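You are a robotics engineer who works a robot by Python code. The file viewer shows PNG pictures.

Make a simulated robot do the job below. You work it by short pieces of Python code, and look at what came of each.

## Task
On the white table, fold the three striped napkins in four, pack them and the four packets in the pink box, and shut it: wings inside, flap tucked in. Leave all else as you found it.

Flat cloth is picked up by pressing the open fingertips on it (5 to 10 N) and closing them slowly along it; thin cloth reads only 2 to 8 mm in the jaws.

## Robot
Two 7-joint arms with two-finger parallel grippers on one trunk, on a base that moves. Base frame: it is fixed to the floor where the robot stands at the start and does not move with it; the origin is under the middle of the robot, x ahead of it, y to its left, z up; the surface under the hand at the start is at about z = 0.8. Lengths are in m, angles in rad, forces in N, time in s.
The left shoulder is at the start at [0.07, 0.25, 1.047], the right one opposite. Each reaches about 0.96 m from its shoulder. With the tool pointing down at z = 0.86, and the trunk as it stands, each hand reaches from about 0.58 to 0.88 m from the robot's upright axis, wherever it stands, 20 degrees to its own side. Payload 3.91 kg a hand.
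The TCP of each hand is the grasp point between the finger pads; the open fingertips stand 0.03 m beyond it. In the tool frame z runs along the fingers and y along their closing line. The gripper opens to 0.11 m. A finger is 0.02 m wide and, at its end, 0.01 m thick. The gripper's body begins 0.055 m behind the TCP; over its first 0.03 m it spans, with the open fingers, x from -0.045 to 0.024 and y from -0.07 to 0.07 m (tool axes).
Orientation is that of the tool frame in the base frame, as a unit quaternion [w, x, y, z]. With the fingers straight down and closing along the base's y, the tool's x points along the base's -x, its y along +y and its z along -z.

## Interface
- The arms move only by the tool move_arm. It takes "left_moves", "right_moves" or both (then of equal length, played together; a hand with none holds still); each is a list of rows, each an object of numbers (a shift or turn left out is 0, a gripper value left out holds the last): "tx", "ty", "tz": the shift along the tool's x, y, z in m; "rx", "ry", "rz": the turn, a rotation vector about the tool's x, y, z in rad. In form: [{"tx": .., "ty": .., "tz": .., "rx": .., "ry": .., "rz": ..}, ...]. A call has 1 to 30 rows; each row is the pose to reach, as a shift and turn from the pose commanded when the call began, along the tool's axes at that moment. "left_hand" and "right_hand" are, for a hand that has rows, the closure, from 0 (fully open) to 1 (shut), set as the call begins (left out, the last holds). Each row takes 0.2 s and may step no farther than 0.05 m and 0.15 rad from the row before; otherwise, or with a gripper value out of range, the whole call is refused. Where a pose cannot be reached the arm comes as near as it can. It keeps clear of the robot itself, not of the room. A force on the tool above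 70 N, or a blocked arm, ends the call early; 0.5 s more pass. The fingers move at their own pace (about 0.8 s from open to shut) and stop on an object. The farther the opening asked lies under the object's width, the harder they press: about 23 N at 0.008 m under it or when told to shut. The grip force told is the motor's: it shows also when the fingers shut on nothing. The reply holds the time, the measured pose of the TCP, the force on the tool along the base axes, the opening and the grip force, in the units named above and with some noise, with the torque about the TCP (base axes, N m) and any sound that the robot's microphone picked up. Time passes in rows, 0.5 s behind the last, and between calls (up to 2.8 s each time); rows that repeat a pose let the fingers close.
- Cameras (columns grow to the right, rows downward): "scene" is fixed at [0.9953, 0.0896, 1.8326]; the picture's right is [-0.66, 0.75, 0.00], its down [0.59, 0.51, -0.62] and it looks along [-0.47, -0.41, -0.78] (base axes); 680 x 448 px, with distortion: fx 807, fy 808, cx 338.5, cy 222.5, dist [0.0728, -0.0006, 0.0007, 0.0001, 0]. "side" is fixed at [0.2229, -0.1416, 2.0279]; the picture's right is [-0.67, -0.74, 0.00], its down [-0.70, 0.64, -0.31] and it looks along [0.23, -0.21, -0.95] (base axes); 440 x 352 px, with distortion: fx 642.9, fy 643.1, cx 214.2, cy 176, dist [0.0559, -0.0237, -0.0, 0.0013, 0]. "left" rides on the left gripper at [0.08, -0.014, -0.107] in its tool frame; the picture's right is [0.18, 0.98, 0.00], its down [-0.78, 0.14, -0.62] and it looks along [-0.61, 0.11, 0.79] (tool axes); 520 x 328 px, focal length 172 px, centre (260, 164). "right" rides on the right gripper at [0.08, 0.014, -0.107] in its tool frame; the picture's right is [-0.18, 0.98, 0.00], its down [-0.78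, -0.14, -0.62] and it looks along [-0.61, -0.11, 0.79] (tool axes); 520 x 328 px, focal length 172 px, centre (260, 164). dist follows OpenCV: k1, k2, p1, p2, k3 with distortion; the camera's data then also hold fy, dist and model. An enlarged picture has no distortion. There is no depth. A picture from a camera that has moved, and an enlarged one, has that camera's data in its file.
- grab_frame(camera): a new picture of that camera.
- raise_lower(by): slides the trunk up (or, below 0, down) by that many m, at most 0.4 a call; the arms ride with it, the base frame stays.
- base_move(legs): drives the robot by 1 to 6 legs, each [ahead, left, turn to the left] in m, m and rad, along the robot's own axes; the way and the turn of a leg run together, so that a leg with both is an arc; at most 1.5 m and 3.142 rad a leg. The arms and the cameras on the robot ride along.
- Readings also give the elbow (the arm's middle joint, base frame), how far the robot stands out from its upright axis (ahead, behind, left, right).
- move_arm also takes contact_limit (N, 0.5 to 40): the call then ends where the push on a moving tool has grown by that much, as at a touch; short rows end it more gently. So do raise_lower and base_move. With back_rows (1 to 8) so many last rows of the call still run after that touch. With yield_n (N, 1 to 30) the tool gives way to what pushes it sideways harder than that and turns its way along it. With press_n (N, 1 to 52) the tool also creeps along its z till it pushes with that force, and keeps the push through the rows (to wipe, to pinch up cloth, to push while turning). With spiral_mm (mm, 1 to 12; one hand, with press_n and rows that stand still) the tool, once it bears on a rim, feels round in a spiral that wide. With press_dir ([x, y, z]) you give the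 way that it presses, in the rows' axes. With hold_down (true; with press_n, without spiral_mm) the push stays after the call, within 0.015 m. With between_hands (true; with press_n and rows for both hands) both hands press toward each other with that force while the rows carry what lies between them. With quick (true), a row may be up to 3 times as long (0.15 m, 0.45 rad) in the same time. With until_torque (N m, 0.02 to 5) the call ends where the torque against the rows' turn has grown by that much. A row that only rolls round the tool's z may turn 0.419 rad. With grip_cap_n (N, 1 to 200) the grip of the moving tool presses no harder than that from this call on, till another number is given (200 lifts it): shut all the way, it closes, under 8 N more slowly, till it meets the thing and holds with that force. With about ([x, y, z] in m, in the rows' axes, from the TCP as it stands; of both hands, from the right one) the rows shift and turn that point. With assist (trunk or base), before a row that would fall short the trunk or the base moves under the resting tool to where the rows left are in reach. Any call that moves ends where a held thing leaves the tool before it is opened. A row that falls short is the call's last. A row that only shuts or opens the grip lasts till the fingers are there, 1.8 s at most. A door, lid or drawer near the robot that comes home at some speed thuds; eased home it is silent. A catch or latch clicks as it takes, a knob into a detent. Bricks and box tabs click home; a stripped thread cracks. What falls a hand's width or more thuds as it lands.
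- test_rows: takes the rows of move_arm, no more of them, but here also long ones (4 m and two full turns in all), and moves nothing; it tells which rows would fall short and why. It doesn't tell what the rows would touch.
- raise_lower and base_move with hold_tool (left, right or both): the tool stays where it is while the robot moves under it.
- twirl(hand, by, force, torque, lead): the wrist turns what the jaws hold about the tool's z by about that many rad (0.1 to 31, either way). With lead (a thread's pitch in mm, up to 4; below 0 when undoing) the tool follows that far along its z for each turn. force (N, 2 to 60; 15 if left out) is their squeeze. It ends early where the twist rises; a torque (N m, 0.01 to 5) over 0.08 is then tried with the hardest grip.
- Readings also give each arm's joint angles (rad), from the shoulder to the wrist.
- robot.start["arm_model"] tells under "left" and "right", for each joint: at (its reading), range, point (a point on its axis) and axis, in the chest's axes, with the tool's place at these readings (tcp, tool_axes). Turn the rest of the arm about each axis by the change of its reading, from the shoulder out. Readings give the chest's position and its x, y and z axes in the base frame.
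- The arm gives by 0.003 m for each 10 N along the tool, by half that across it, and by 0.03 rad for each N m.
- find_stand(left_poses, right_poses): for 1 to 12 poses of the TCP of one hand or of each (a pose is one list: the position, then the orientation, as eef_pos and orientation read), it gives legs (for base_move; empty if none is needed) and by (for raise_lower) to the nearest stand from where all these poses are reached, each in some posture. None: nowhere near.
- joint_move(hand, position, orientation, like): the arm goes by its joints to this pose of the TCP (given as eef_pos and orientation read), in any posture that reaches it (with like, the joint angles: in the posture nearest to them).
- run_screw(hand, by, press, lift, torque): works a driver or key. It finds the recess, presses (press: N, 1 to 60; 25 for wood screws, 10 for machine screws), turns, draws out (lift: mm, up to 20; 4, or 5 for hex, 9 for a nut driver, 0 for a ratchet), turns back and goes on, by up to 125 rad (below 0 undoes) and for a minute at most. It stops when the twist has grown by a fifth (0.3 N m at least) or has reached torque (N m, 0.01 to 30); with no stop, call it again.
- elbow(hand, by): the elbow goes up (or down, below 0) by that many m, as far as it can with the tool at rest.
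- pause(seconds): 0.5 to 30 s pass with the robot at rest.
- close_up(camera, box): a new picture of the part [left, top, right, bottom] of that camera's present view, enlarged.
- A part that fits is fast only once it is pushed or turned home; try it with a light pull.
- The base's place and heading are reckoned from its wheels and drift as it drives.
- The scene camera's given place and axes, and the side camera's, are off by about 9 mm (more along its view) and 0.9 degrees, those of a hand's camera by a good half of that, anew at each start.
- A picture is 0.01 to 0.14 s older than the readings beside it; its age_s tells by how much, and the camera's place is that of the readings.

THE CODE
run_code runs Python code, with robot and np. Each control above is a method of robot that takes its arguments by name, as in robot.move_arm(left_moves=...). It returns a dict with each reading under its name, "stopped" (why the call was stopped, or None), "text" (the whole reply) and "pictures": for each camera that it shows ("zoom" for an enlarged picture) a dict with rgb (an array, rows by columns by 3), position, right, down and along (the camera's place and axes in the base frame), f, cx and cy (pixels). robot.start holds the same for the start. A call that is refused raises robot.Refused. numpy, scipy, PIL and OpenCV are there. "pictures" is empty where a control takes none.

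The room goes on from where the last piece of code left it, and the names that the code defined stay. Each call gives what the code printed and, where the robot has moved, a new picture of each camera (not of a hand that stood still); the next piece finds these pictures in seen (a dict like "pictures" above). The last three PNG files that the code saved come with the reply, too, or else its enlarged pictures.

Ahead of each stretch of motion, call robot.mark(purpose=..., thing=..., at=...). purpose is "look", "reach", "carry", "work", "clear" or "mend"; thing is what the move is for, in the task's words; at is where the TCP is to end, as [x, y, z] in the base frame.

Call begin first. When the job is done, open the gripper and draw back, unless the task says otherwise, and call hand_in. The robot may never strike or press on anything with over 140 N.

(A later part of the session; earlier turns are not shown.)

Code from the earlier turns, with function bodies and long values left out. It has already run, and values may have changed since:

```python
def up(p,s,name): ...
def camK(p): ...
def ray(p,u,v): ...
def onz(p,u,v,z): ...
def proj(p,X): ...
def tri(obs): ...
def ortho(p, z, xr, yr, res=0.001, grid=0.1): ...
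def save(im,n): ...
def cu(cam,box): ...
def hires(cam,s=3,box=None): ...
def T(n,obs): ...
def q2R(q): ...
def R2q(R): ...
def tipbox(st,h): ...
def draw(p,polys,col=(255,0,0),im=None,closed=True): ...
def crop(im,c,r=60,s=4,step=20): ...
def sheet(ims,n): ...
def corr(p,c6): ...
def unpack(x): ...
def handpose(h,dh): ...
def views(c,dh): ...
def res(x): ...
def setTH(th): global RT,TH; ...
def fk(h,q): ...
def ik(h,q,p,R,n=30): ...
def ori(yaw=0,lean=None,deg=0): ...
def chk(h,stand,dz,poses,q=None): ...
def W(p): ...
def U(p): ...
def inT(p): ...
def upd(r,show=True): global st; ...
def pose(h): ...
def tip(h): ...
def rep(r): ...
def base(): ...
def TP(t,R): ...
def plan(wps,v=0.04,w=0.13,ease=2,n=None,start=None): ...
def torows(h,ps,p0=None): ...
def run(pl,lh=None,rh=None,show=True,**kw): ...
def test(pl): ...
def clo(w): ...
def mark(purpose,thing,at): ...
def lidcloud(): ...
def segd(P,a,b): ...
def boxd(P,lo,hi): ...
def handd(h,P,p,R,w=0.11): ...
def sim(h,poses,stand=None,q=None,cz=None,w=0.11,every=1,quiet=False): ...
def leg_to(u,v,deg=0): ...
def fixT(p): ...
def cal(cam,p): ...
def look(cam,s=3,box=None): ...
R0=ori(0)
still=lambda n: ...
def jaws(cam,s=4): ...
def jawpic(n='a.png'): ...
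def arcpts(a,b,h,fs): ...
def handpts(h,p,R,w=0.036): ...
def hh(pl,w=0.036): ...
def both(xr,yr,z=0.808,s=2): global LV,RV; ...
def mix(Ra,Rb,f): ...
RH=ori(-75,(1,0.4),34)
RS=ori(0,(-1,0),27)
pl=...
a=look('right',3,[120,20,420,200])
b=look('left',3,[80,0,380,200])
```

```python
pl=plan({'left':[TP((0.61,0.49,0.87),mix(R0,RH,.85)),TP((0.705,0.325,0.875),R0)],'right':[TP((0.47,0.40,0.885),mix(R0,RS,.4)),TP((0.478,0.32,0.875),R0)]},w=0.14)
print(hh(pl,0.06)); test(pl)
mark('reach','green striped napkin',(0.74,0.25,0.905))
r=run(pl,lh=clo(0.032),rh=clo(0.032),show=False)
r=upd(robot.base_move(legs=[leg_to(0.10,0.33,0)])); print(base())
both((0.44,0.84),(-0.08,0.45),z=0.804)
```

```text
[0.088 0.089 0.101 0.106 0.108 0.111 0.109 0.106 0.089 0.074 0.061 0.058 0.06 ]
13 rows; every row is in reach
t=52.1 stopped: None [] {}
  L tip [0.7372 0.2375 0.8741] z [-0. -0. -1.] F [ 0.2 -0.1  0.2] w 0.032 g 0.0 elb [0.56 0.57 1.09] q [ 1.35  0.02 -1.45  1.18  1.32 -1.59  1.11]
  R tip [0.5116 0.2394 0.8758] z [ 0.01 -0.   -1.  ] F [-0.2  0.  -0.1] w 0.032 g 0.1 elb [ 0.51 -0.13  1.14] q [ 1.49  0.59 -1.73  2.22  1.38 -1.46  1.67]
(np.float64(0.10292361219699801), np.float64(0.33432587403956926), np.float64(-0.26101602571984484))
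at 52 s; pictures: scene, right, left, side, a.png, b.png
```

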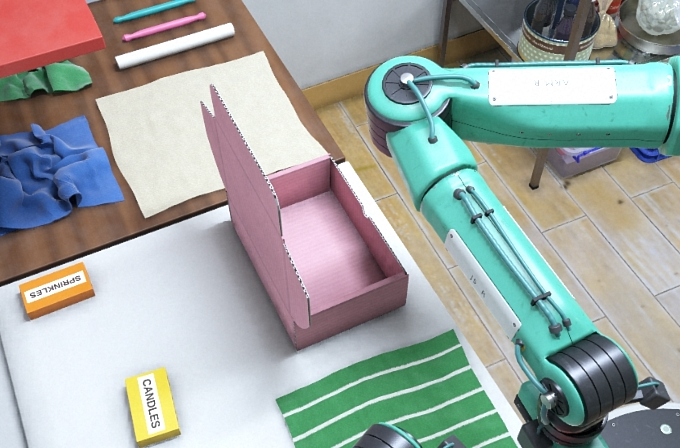

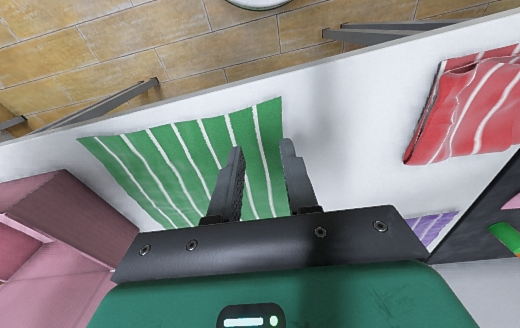

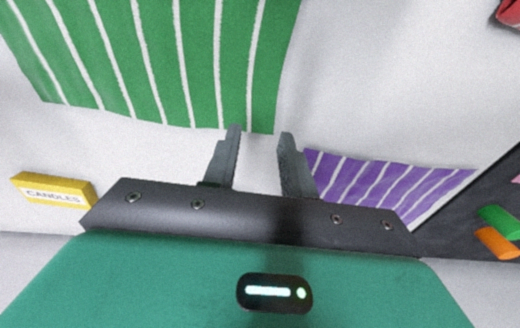

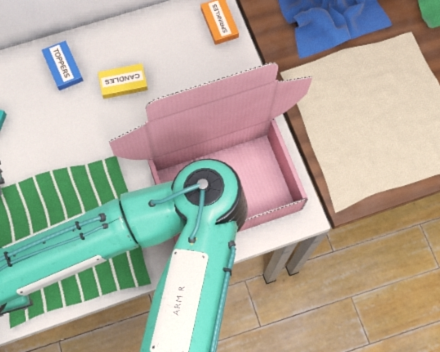

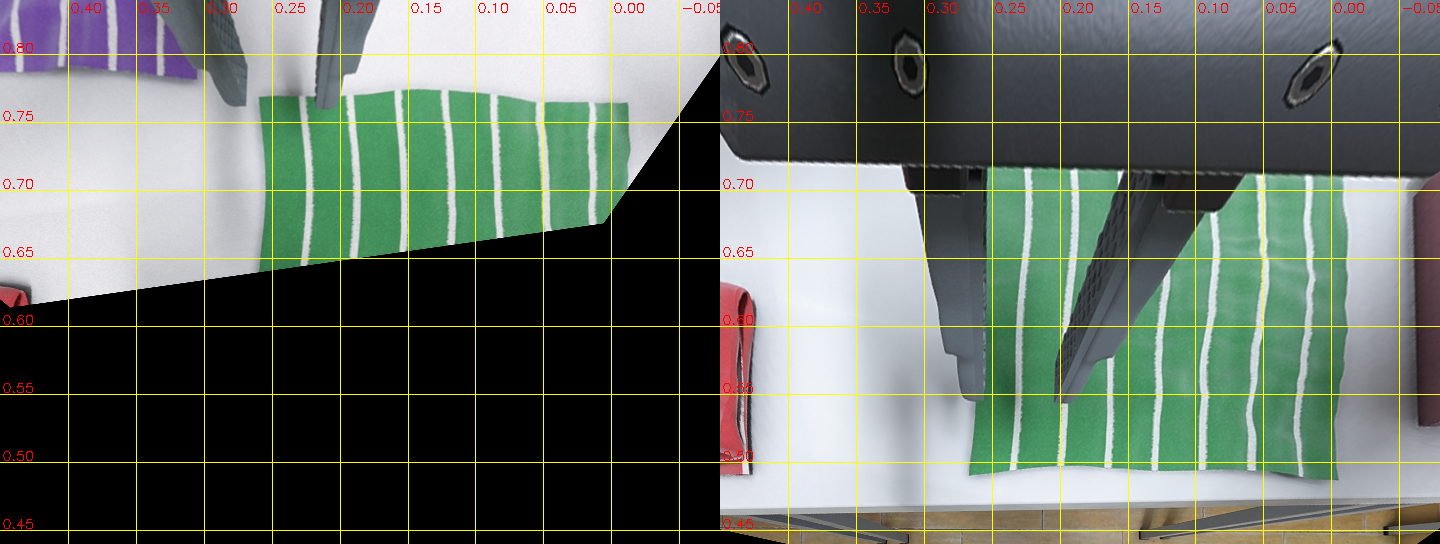

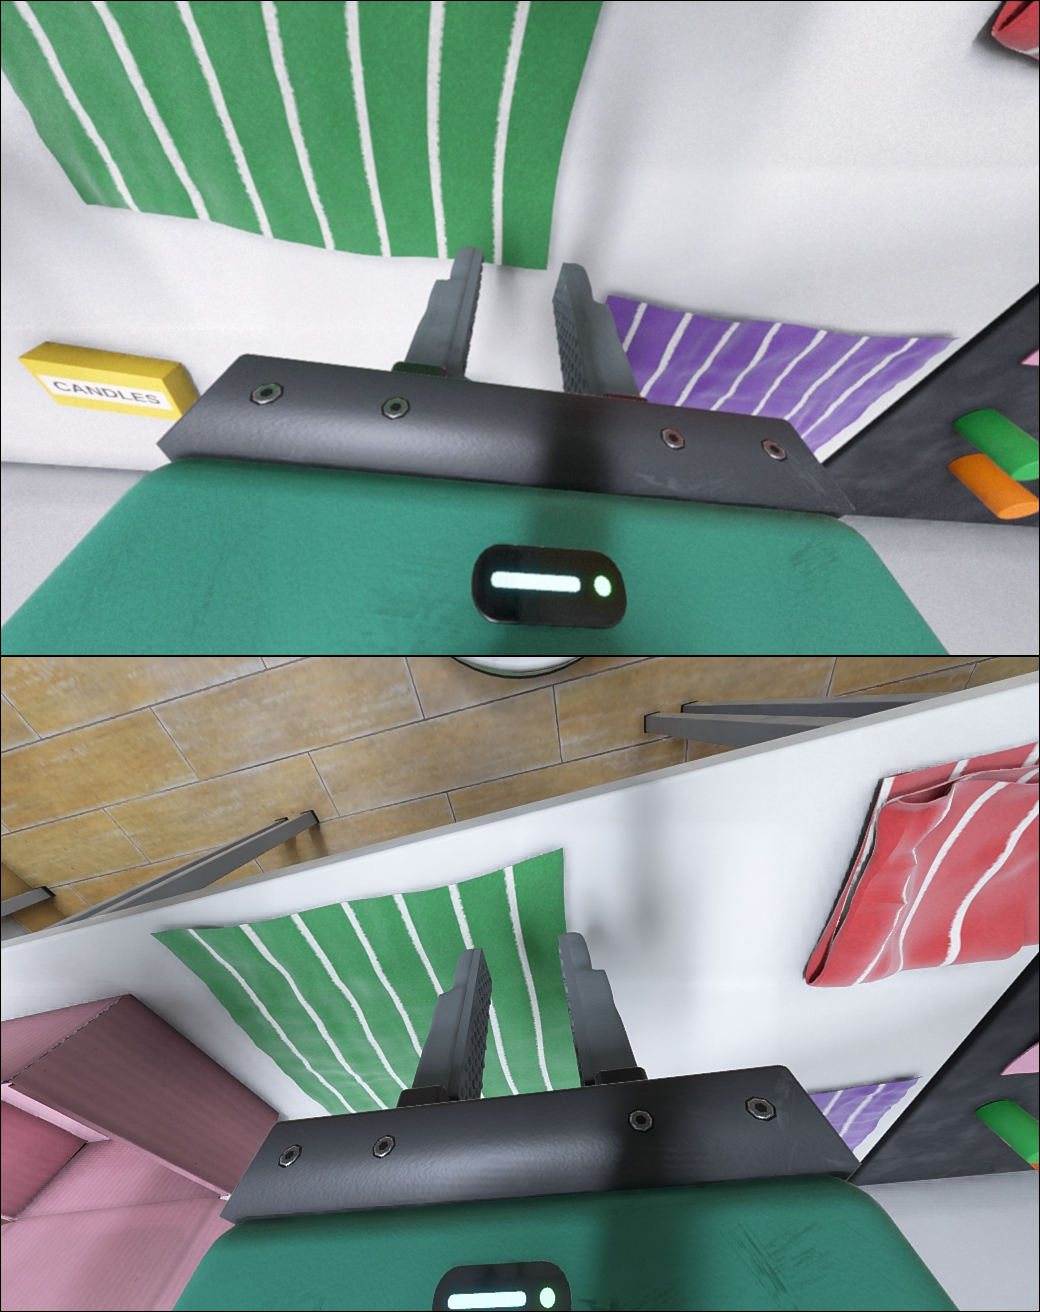

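```python
def pinch(hands,thing,pd=None,n=4,f=7,cap=20):
    kw=dict(press_n=f)
    if pd is not None: kw['press_dir']=[float(x) for x in pd]
    mark('work',thing,pose(hands[0])[0])
    upd(robot.move_arm(**{h+'_moves':still(n) for h in hands},**kw))
    return upd(robot.move_arm(**{h+'_moves':still(4) for h in hands},**{h+'_hand':1 for h in hands},grip_cap_n=cap,**kw))
pl=plan({'left':[TP((0.746,0.245,0.83),R0),TP((0.746,0.245,0.807),R0)],'right':[TP((0.512,0.251,0.83),R0),TP((0.512,0.251,0.804),R0)]},v=0.03,ease=1)
mark('reach','green striped napkin',pl['left'][-1][0])
r=run(pl)
r=pinch(['left','right'],'green striped napkin')
jawpic()
```

```text
t=53.3 stopped: None [] {"left joints allow a turn about the tool's z of": [4.014, -1.92], "right joints allow a turn about the tool's z of": [1.396, -4.712]}
  L tip [0.7463 0.2449 0.8069] z [ 0.  0. -1.] F [-0.1  0.1  0.3] w 0.032 g 0.1 elb [0.55 0.56 1.06] q [ 1.26  0.01 -1.48  1.09  1.25 -1.51  1.08]
  R tip [0.5121 0.2506 0.8035] z [ 0.  0. -1.] F [-0.2  0.2 -0.2] w 0.032 g 0.0 elb [ 0.51 -0.11  1.1 ] q [ 1.36  0.55 -1.8   2.13  1.23 -1.39  1.64]
t=54.3 stopped: None [] {'left_mean force': [-0.52, 0.4, 4.42], 'right_mean force': [0.31, 0.08, 4.84], "left joints allow a turn about the tool's z of": [4.014, -2.269], "right joints allow a turn about the tool's z of": [1.745, -4.712]}
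  L tip [0.7458 0.245  0.8039] z [ 0.   -0.01 -1.  ] F [-1.4  0.5  9.3] w 0.032 g 0.0 elb [0.55 0.56 1.06] q [ 1.26  0.01 -1.48  1.09  1.25 -1.5   1.08]
  R tip [0.512  0.2505 0.8016] z [ 0. -0. -1.] F [0.8 0.1 7. ] w 0.032 g 0.0 elb [ 0.51 -0.11  1.1 ] q [ 1.36  0.55 -1.8   2.13  1.23 -1.39  1.63]
t=56.3 stopped: None [] {'left_mean force': [-1.16, 0.33, 6.78], 'right_mean force': [0.23, 0.55, 6.89], "left joints allow a turn about the tool's z of": [4.014, -2.269], "right joints allow a turn about the tool's z of": [1.745, -4.712]}
  L tip [0.7456 0.2445 0.804 ] z [ 0. -0. -1.] F [-1.2  0.   6.5] w 0.0024 g 23.4 elb [0.55 0.56 1.06] q [ 1.26  0.   -1.48  1.09  1.25 -1.5   1.08]
  R tip [0.5123 0.2511 0.8016] z [ 0.01  0.   -1.  ] F [0.  0.7 6.8] w 0.002 g 23.2 elb [ 0.51 -0.11  1.1 ] q [ 1.36  0.55 -1.8   2.13  1.22 -1.38  1.63]
at 56 s; pictures: scene, right, left, side, a.png
```

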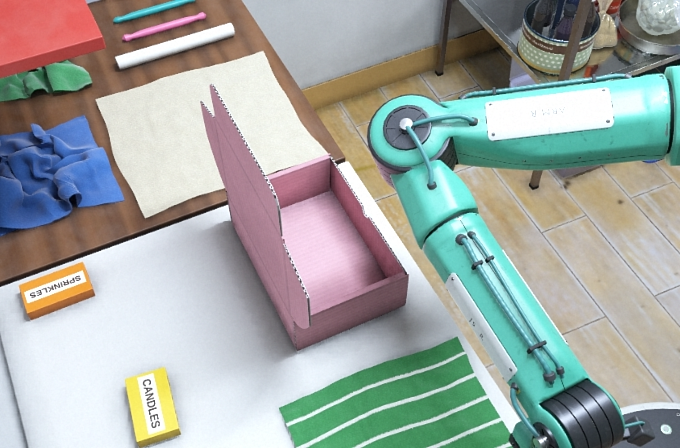

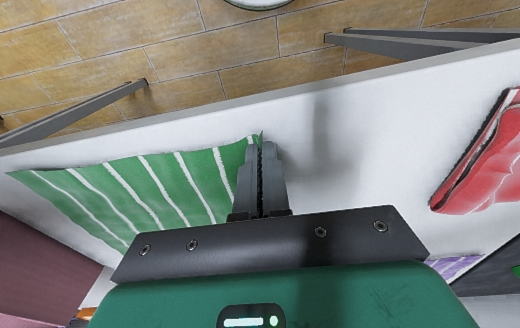

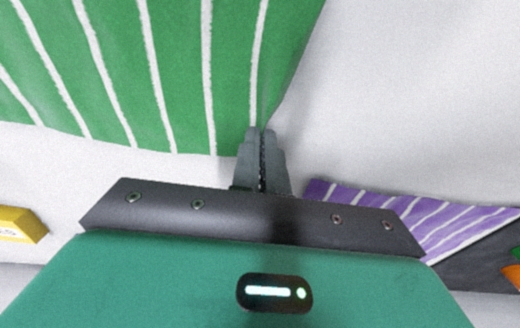

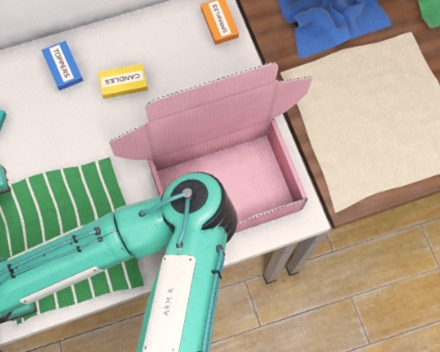

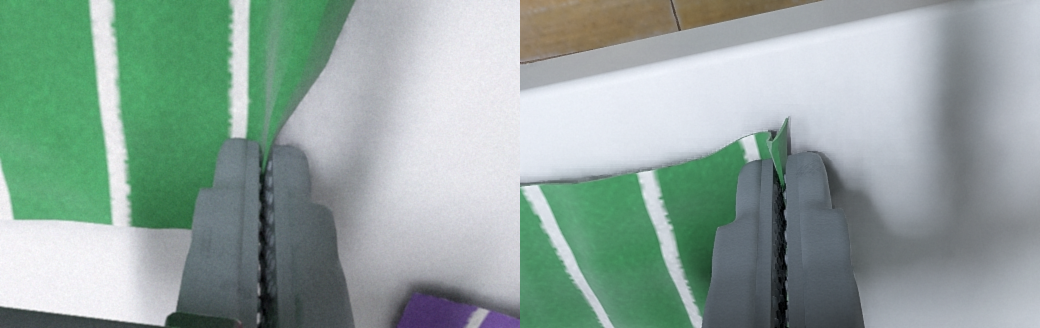

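```python
Rr_=ori(0,(0,-1),25)
path=[(0.275,0.86,0),(0.33,0.882,0),(0.365,0.885,0),(0.32,0.893,0.1),(0.27,0.885,0.4),(0.222,0.852,0.9)]
wp={'left':[TP((0.7456,v,z),mix(R0,Rr_,f)) for v,z,f in path],'right':[TP((0.5123,v+0.005,z-0.002),mix(R0,Rr_,f)) for v,z,f in path]}
pl=plan(wp,v=0.024); print(hh(pl,0.01)); test(pl); sim('right',pl['right'],every=5,w=.01);sim('left',pl['left'],every=5,w=.01)
```

```text
[0.068 0.068 0.067 0.067 0.067 0.067 0.067 0.067 0.067 0.067 0.067 0.067 0.067 0.067 0.067 0.067]
16 rows; every row is in reach
r [0.512 0.253 0.809] err 0.000 arm 0.113 hand 0.256 [ 1.36  0.55 -1.8   2.14  1.23 -1.39  1.64] elb [ 0.52 -0.11  1.1 ]
r [0.512 0.327 0.879] err 0.000 arm 0.088 hand 0.319 [ 1.45  0.35 -1.68  2.08  1.4  -1.49  1.74] elb [ 0.55 -0.04  1.13]
r [0.512 0.301 0.889] err 0.000 arm 0.100 hand 0.284 [ 1.44  0.5  -1.65  2.17  1.39 -1.41  1.68] elb [ 0.53 -0.09  1.13]
r [0.512 0.227 0.85 ] err 0.000 arm 0.157 hand 0.194 [ 1.28  0.88 -1.64  2.26  1.31 -1.08  1.38] elb [ 0.43 -0.22  1.1 ]
l [0.746 0.246 0.812] err 0.000 arm 0.227 hand 0.201 [ 1.26  0.02 -1.47  1.11  1.25 -1.51  1.1 ] elb [0.56 0.57 1.06]
l [0.746 0.322 0.881] err 0.000 arm 0.311 hand 0.277 [ 1.33  0.21 -1.42  1.34  1.32 -1.62  1.11] elb [0.56 0.64 1.09]
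l [0.746 0.296 0.891] err 0.000 arm 0.266 hand 0.236 [ 1.38  0.1  -1.45  1.24  1.31 -1.7   1.13] elb [0.57 0.6  1.1 ]
l [0.746 0.222 0.852] err 0.000 arm 0.126 hand 0.122 [ 1.38 -0.29 -1.61  0.75  1.24 -1.79  1.05] elb [0.55 0.45 1.1 ]
at 56 s; pictures: scene, side
```

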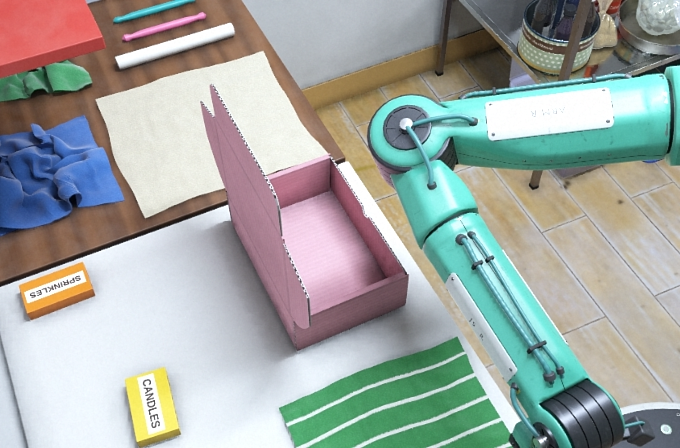

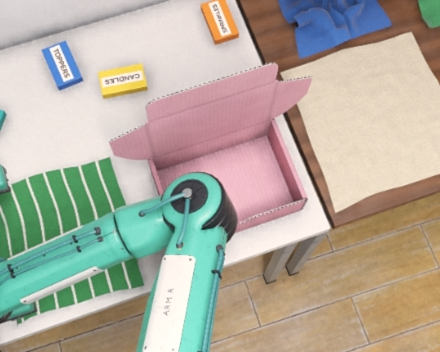

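```python
Rr_=ori(0,(0,-1),16)
path=[(0.275,0.86,0),(0.33,0.882,0),(0.372,0.885,0),(0.33,0.893,0.1),(0.28,0.887,0.4),(0.235,0.858,0.9)]
wp={'left':[TP((0.7456,v,z),mix(R0,Rr_,f)) for v,z,f in path],'right':[TP((0.5123,v+0.005,z-0.002),mix(R0,Rr_,f)) for v,z,f in path]}
pl=plan(wp,v=0.022)
mark('work','green striped napkin',pl['left'][-1][0])
r=run(pl)
both((0.44,0.84),(0.05,0.45),z=0.804)
```

```text
t=60.1 stopped: None [] {"left joints allow a turn about the tool's z of": [4.014, -1.92], "right joints allow a turn about the tool's z of": [1.571, -4.538]}
  L tip [0.7462 0.2357 0.8547] z [ 0.    0.25 -0.97] F [-1.1  0.2  0.1] w 0.002 g 23.2 elb [0.56 0.5  1.1 ] q [ 1.37 -0.14 -1.53  0.95  1.25 -1.72  1.09]
  R tip [0.5119 0.2393 0.8533] z [-0.01  0.25 -0.97] F [0.1 0.1 0.2] w 0.002 g 22.5 elb [ 0.47 -0.18  1.11] q [ 1.34  0.75 -1.66  2.24  1.31 -1.24  1.5 ]
at 60 s; pictures: scene, right, left, side, a.png, b.png
```

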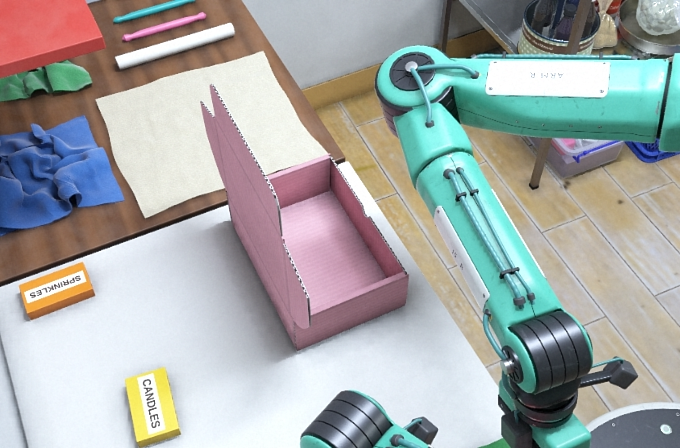

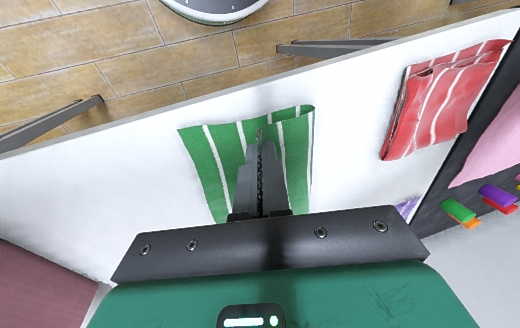

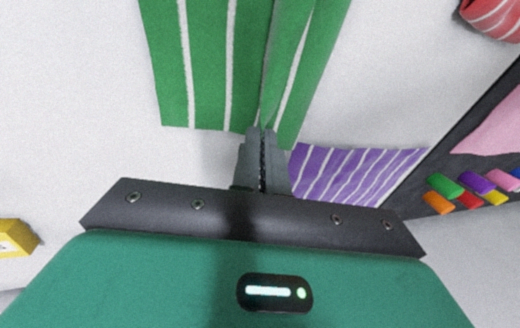

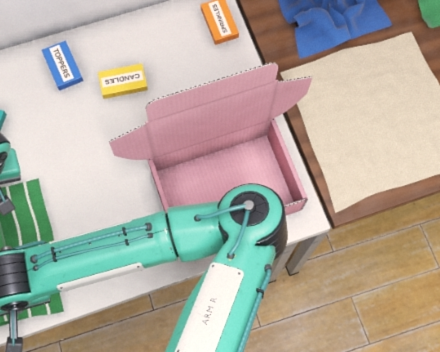

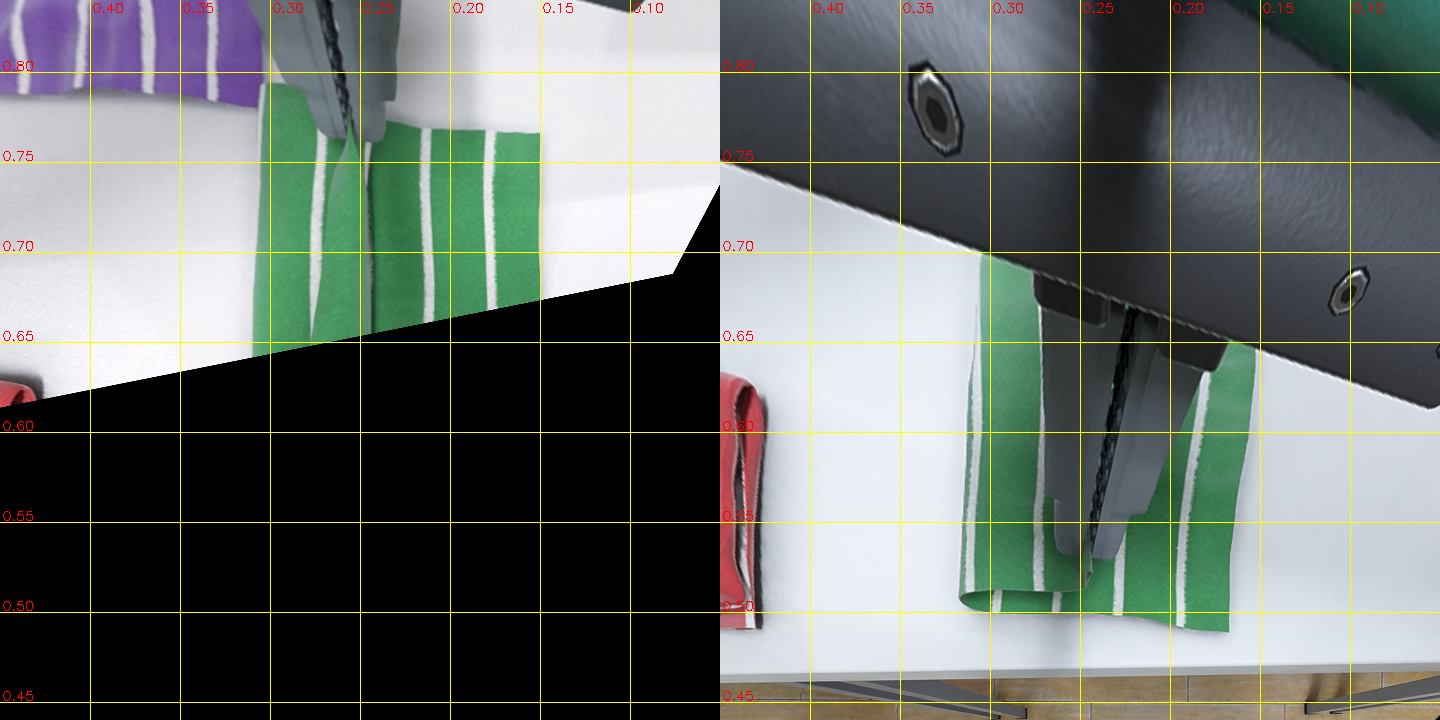

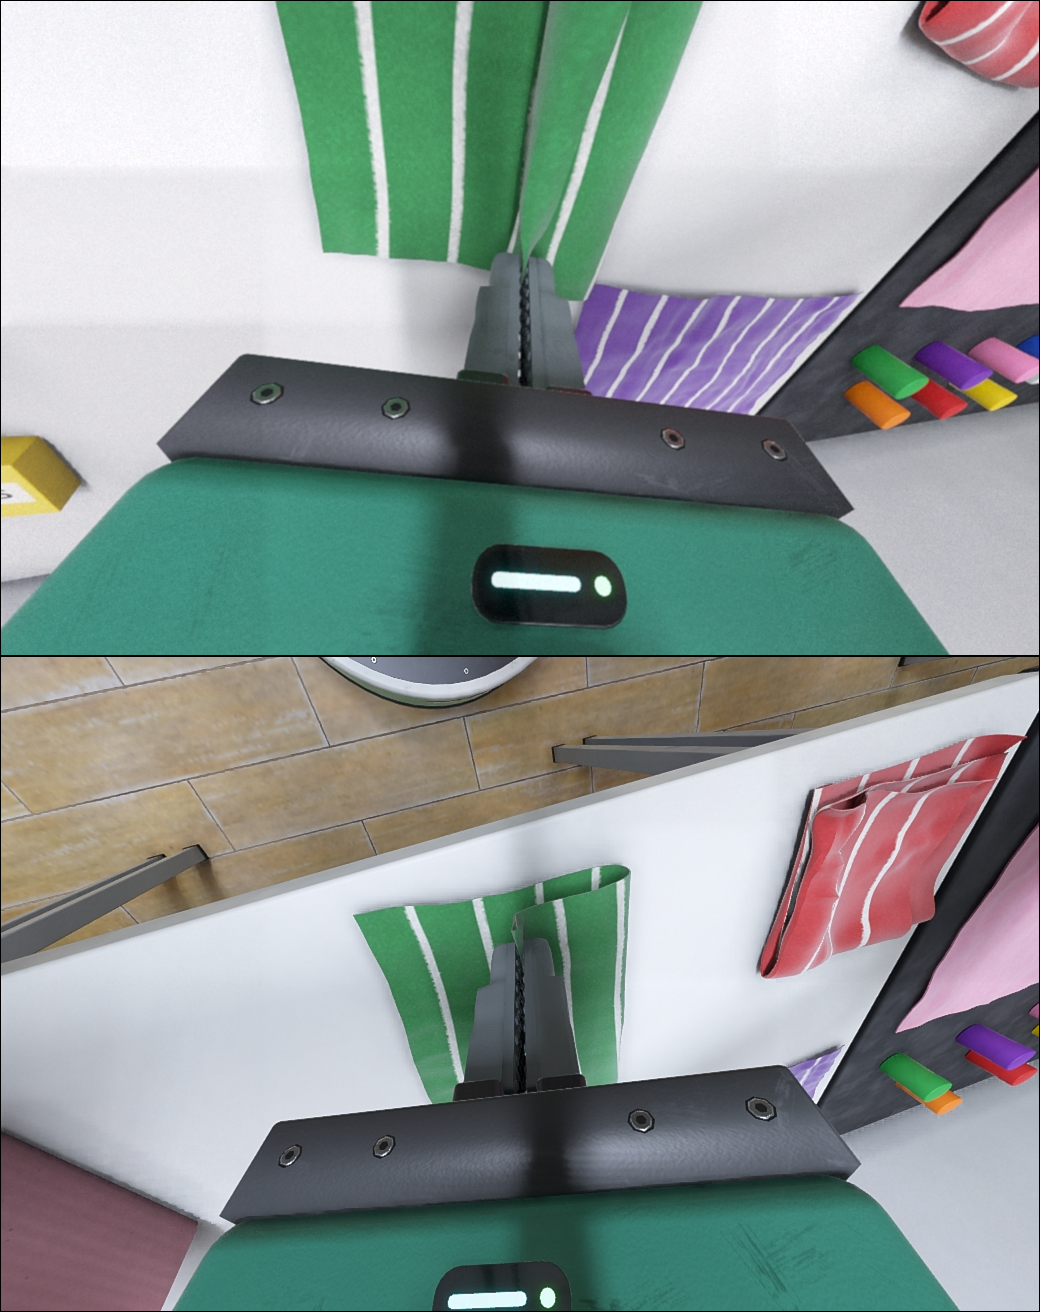

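```python
Ra=ori(0,(0,-1),17);Rb=ori(0,(0,-1),25)
pl=plan({'left':[TP((0.7456,0.190,0.829),Ra)],'right':[TP((0.511,0.205,0.826),Rb)]},v=0.02,ease=1); test(pl); sim('left',pl['left'],every=9)
mark('work','green striped napkin',pl['left'][-1][0])
r=run(pl)
mark('clear','green striped napkin',(0.745,0.27,0.915))
r=upd(robot.move_arm(left_moves=still(1),right_moves=still(1),left_hand=clo(0.036),right_hand=clo(0.036)),False)
jawpic('c.png')
RLs=ori(-90,(0.2,1),21);RRs=ori(90,(0.5,-1),10)
pl=plan({'left':[TP((0.745,0.18,0.86),Ra),TP((0.745,0.26,0.905),ori(-45,(0,1),10)),TP((0.75,0.27,0.88),RLs)],
         'right':[TP((0.511,0.19,0.855),Rb),TP((0.56,0.18,0.90),ori(40,(0,-1),12)),TP((0.745,0.168,0.88),RRs)]},w=0.14)
print(hh(pl)); test(pl); q=sim('right',pl['right'],every=4);sim('left',pl['left'],every=4)
sim('right',[TP((0.75,0.175,0.805),RRs)],q=q)
```

```text
4 rows; every row is in reach
l [0.746 0.228 0.85 ] err 0.000 arm 0.159 hand 0.152 [ 1.36 -0.18 -1.55  0.91  1.25 -1.72  1.09] elb [0.56 0.49 1.1 ]
l [0.746 0.19  0.829] err 0.000 arm 0.112 hand 0.108 [ 1.33 -0.34 -1.58  0.66  1.22 -1.69  1.02] elb [0.54 0.43 1.09]
t=61.5 stopped: None [] {"left joints allow a turn about the tool's z of": [4.014, -2.094], "right joints allow a turn about the tool's z of": [1.745, -4.363]}
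  L tip [0.7458 0.1894 0.8284] z [-0.    0.29 -0.96] F [-1.3  0.5  0.2] w 0.002 g 23.3 elb [0.53 0.43 1.09] q [ 1.34 -0.34 -1.57  0.65  1.21 -1.7   1.01]
  R tip [0.5118 0.2056 0.8255] z [ 0.01  0.43 -0.91] F [-0.3 -0.1  0.4] w 0.002 g 23.4 elb [ 0.4  -0.24  1.09] q [ 1.22  0.96 -1.65  2.25  1.3  -0.99  1.28]
[0.066 0.064 0.06  0.064 0.071 0.087 0.096 0.096 0.092 0.079 0.061 0.052 0.051 0.053 0.054 0.055]
16 rows; every row is in reach
r [0.511 0.199 0.837] err 0.000 arm 0.145 hand 0.164 [ 1.23  0.99 -1.64  2.26  1.33 -1.    1.26] elb [ 0.4  -0.24  1.1 ]
r [0.523 0.185 0.888] err 0.000 arm 0.167 hand 0.160 [ 1.38  0.97 -1.62  2.27  1.47 -1.17  0.95] elb [ 0.41 -0.24  1.13]
r [0.566 0.18  0.9  ] err 0.000 arm 0.145 hand 0.144 [ 1.46  0.88 -1.63  2.16  1.5  -1.29  0.51] elb [ 0.44 -0.21  1.15]
r [0.67  0.173 0.892] err 0.000 arm 0.083 hand 0.073 [ 1.47  0.74 -1.62  1.78  1.62 -1.35 -0.28] elb [ 0.48 -0.17  1.15]
r [0.745 0.168 0.88 ] err 0.000 arm 0.055 hand 0.067 [ 1.46  0.62 -1.61  1.49  1.65 -1.39 -0.72] elb [ 0.51 -0.13  1.14]
l [0.746 0.186 0.84 ] err 0.000 arm 0.109 hand 0.105 [ 1.34 -0.35 -1.56  0.65  1.22 -1.71  1.01] elb [0.54 0.42 1.1 ]
l [0.746 0.213 0.892] err 0.000 arm 0.194 hand 0.159 [ 1.39 -0.09 -1.46  1.07  1.28 -1.64  0.78] elb [0.57 0.53 1.11]
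l [0.745 0.261 0.905] err 0.000 arm 0.297 hand 0.233 [ 1.33  0.16 -1.36  1.31  1.39 -1.5   0.28] elb [0.57 0.63 1.09]
l [0.748 0.27  0.894] err 0.000 arm 0.327 hand 0.271 [ 1.29  0.22 -1.34  1.32  1.45 -1.42 -0.27] elb [0.56 0.65 1.07]
l [0.75 0.27 0.88] err 0.000 arm 0.336 hand 0.283 [ 1.26  0.23 -1.32  1.29  1.49 -1.38 -0.57] elb [0.56 0.65 1.06]
r [0.75  0.175 0.805] err 0.000 arm 0.025 hand 0.076 [ 1.36  0.57 -1.65  1.4   1.6  -1.29 -0.76] elb [ 0.51 -0.12  1.1 ]
at 62 s; pictures: scene, right, left, side, c.png
```

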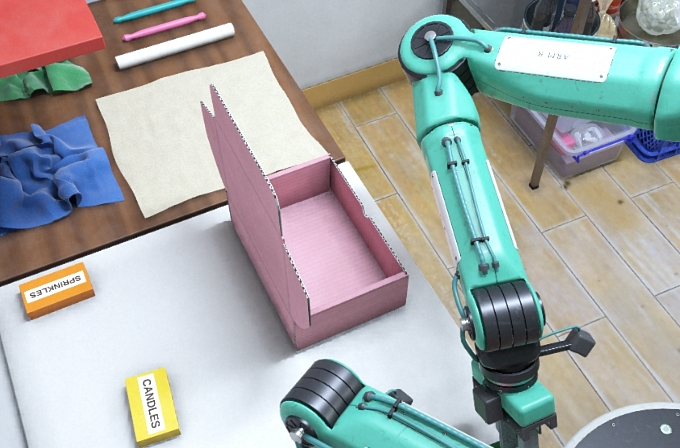

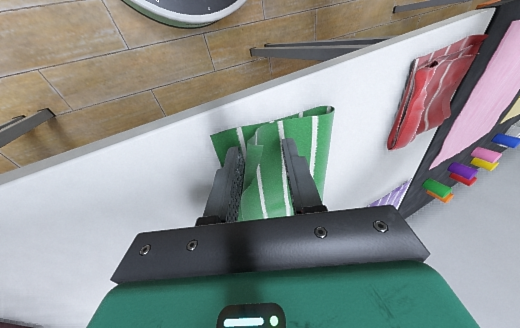

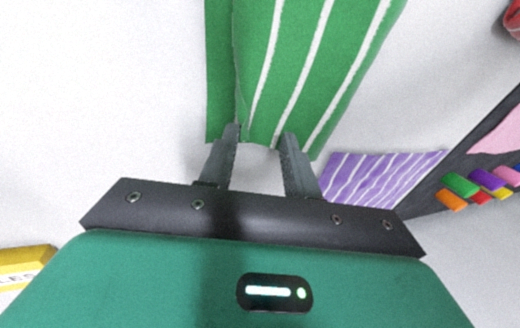

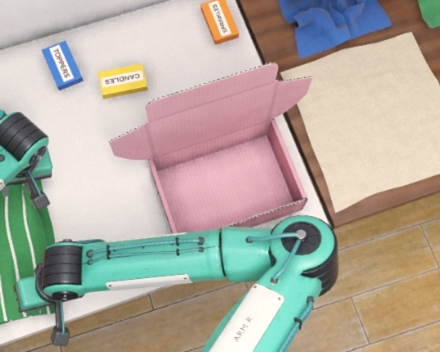

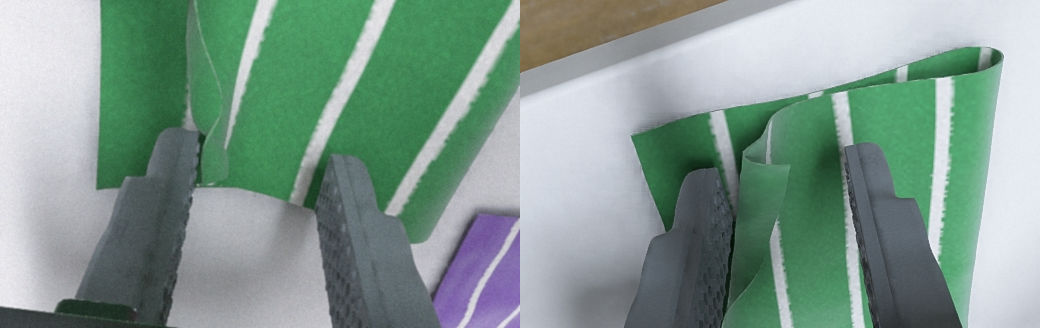

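```python
OBST=lidcloud()+[0.008,0.014,0]
mark('reach','green striped napkin',pl['left'][-1][0])
pl=plan({'left':[TP((0.745,0.178,0.85),Ra),TP((0.745,0.25,0.905),ori(-45,(0,1),10)),TP((0.75,0.275,0.88),RLs)],
         'right':[TP((0.511,0.185,0.842),Rb),TP((0.56,0.18,0.90),ori(40,(0,-1),12)),TP((0.74,0.172,0.88),RRs)]},w=0.14)
r=run(pl,lh=clo(0.04),rh=clo(0.04))
both((0.45,0.85),(0.05,0.4),z=0.806)
```

```text
t=65.9 stopped: None [] {"left joints allow a turn about the tool's z of": [2.269, -3.491], "right joints allow a turn about the tool's z of": [3.665, -2.269]}
  L tip [0.7495 0.2747 0.8807] z [-0.07 -0.35 -0.93] F [ 0.5  0.7 -0.1] w 0.04 g 0.2 elb [0.55 0.66 1.07] q [ 1.27  0.24 -1.33  1.3   1.5  -1.38 -0.58]
  R tip [0.7399 0.1737 0.8803] z [-0.08  0.15 -0.98] F [-0.8  0.1 -0.2] w 0.04 g 0.1 elb [ 0.51 -0.13  1.14] q [ 1.47  0.61 -1.61  1.5   1.65 -1.39 -0.71]
at 66 s; pictures: scene, right, left, side, a.png, b.png
```

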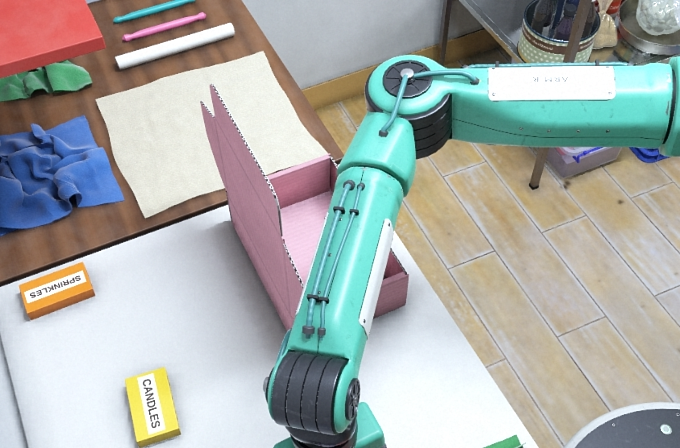

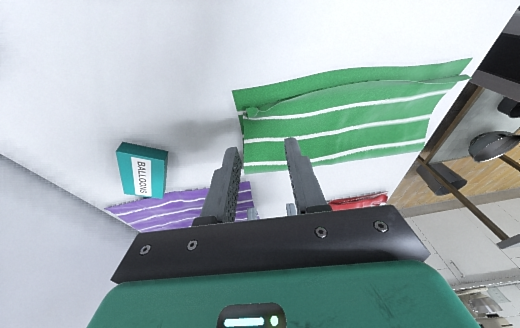

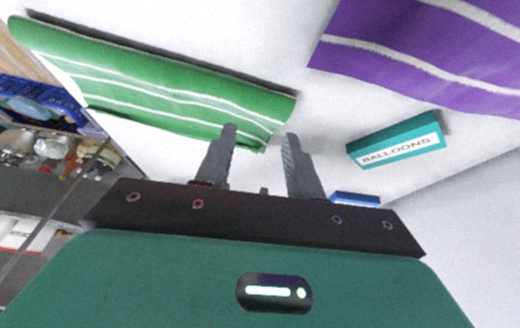

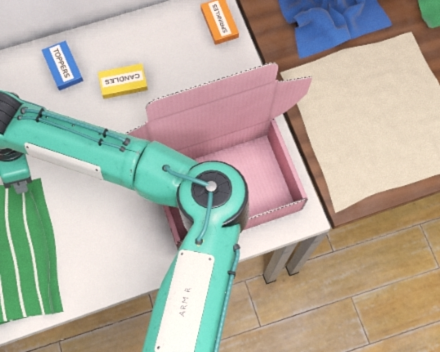

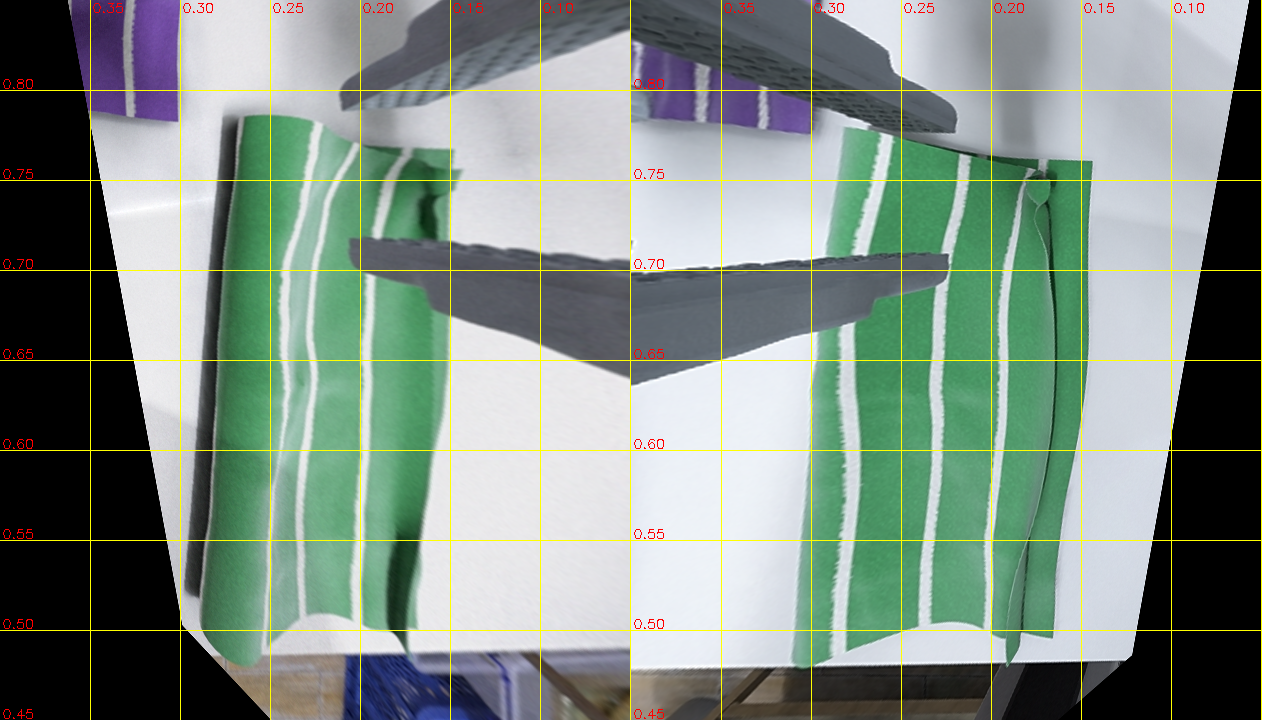

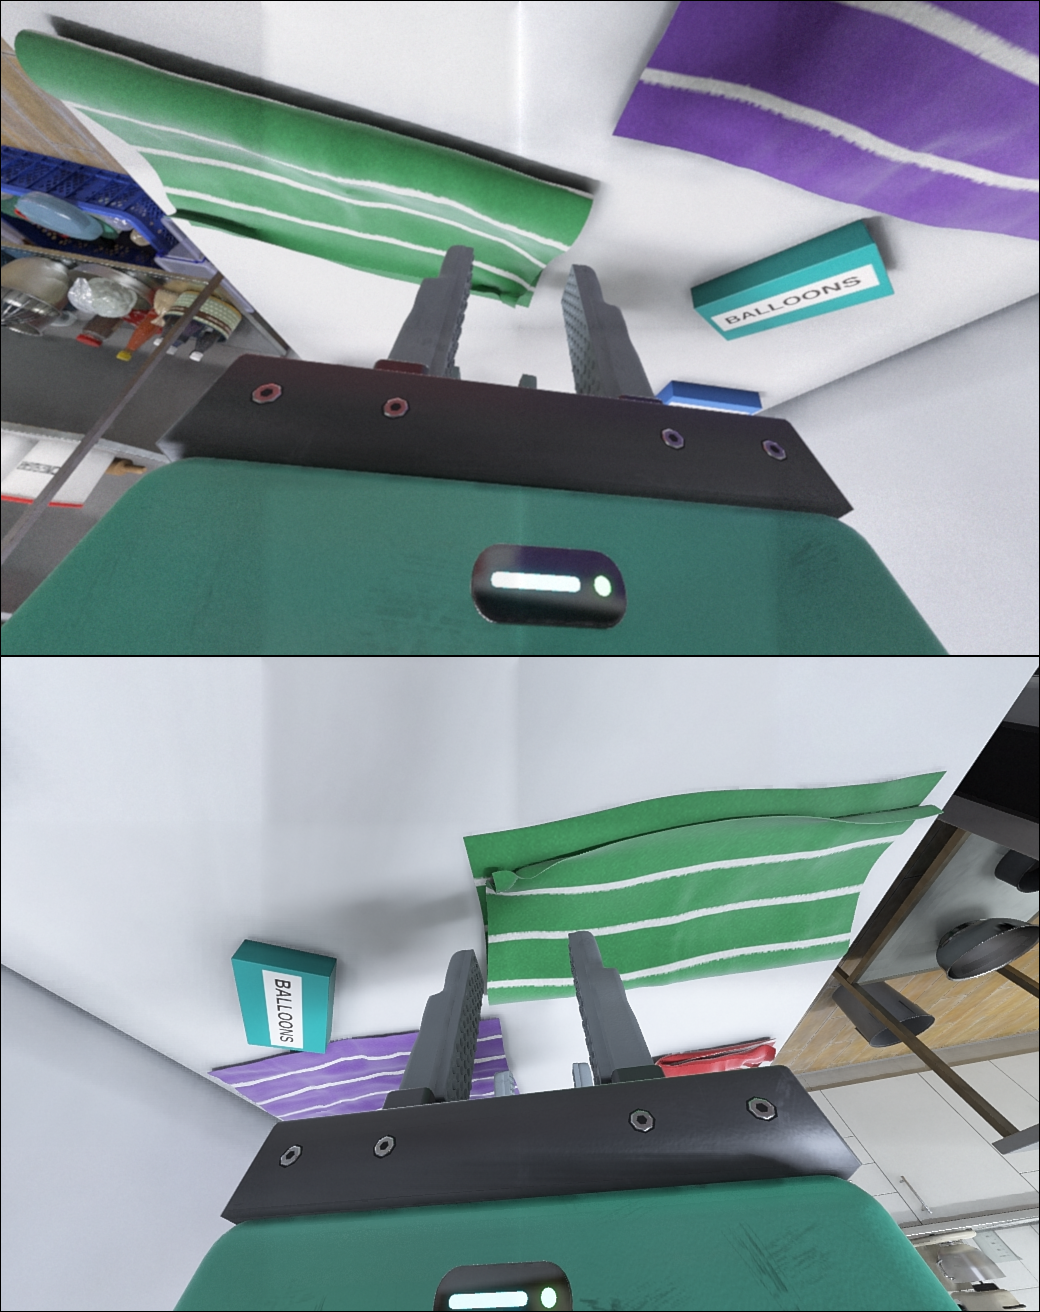

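```python
Rw=ori(85,(0,-1),12)
pl=plan({'right':[TP((0.65,0.20,0.86),Rw),TP((0.632,0.203,0.812),Rw),TP((0.631,0.19,0.8095),Rw),TP((0.629,0.157,0.809),Rw)]},v=0.022,ease=1)
pl2={'right':pl['right'],'left':[pose('left')]*len(pl['right'])}
print(hh(pl2,0.11)); test(pl); sim('right',pl['right'],every=4)
mark('mend','green striped napkin',pl['right'][-1][0])
r=run(pl,rh=0)
both((0.45,0.85),(0.05,0.4),z=0.806)
```

```text
[0.052 0.048 0.046 0.053 0.055 0.055 0.049 0.057 0.078 0.088]
10 rows; every row is in reach
r [0.73  0.177 0.88 ] err 0.000 arm 0.058 hand 0.051 [ 1.46  0.63 -1.62  1.55  1.65 -1.38 -0.67] elb [ 0.51 -0.14  1.14]
r [0.65 0.2  0.86] err 0.000 arm 0.091 hand 0.088 [ 1.41  0.73 -1.65  1.87  1.5  -1.24 -0.36] elb [ 0.48 -0.17  1.13]
r [0.63  0.168 0.809] err 0.000 arm 0.078 hand 0.082 [ 1.34  0.81 -1.7   1.9   1.42 -1.16 -0.39] elb [ 0.46 -0.19  1.11]
r [0.629 0.157 0.809] err 0.000 arm 0.074 hand 0.077 [ 1.34  0.83 -1.7   1.9   1.43 -1.16 -0.41] elb [ 0.45 -0.2   1.11]
t=68.3 stopped: None [] {"right joints allow a turn about the tool's z of": [3.491, -2.618]}
  L tip [0.7495 0.2749 0.8808] z [-0.07 -0.35 -0.93] F [ 0.7  0.4 -0.2] w 0.04 g 0.1 elb [0.55 0.66 1.07] q [ 1.27  0.24 -1.33  1.29  1.5  -1.38 -0.58]
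  R tip [0.6285 0.1576 0.8086] z [ 0.    0.21 -0.98] F [-0.7  0.3 -0.5] w 0.11 g 0.0 elb [ 0.45 -0.2   1.11] q [ 1.36  0.83 -1.71  1.91  1.43 -1.16 -0.4 ]
at 68 s; pictures: scene, right, side, a.png, b.png
```

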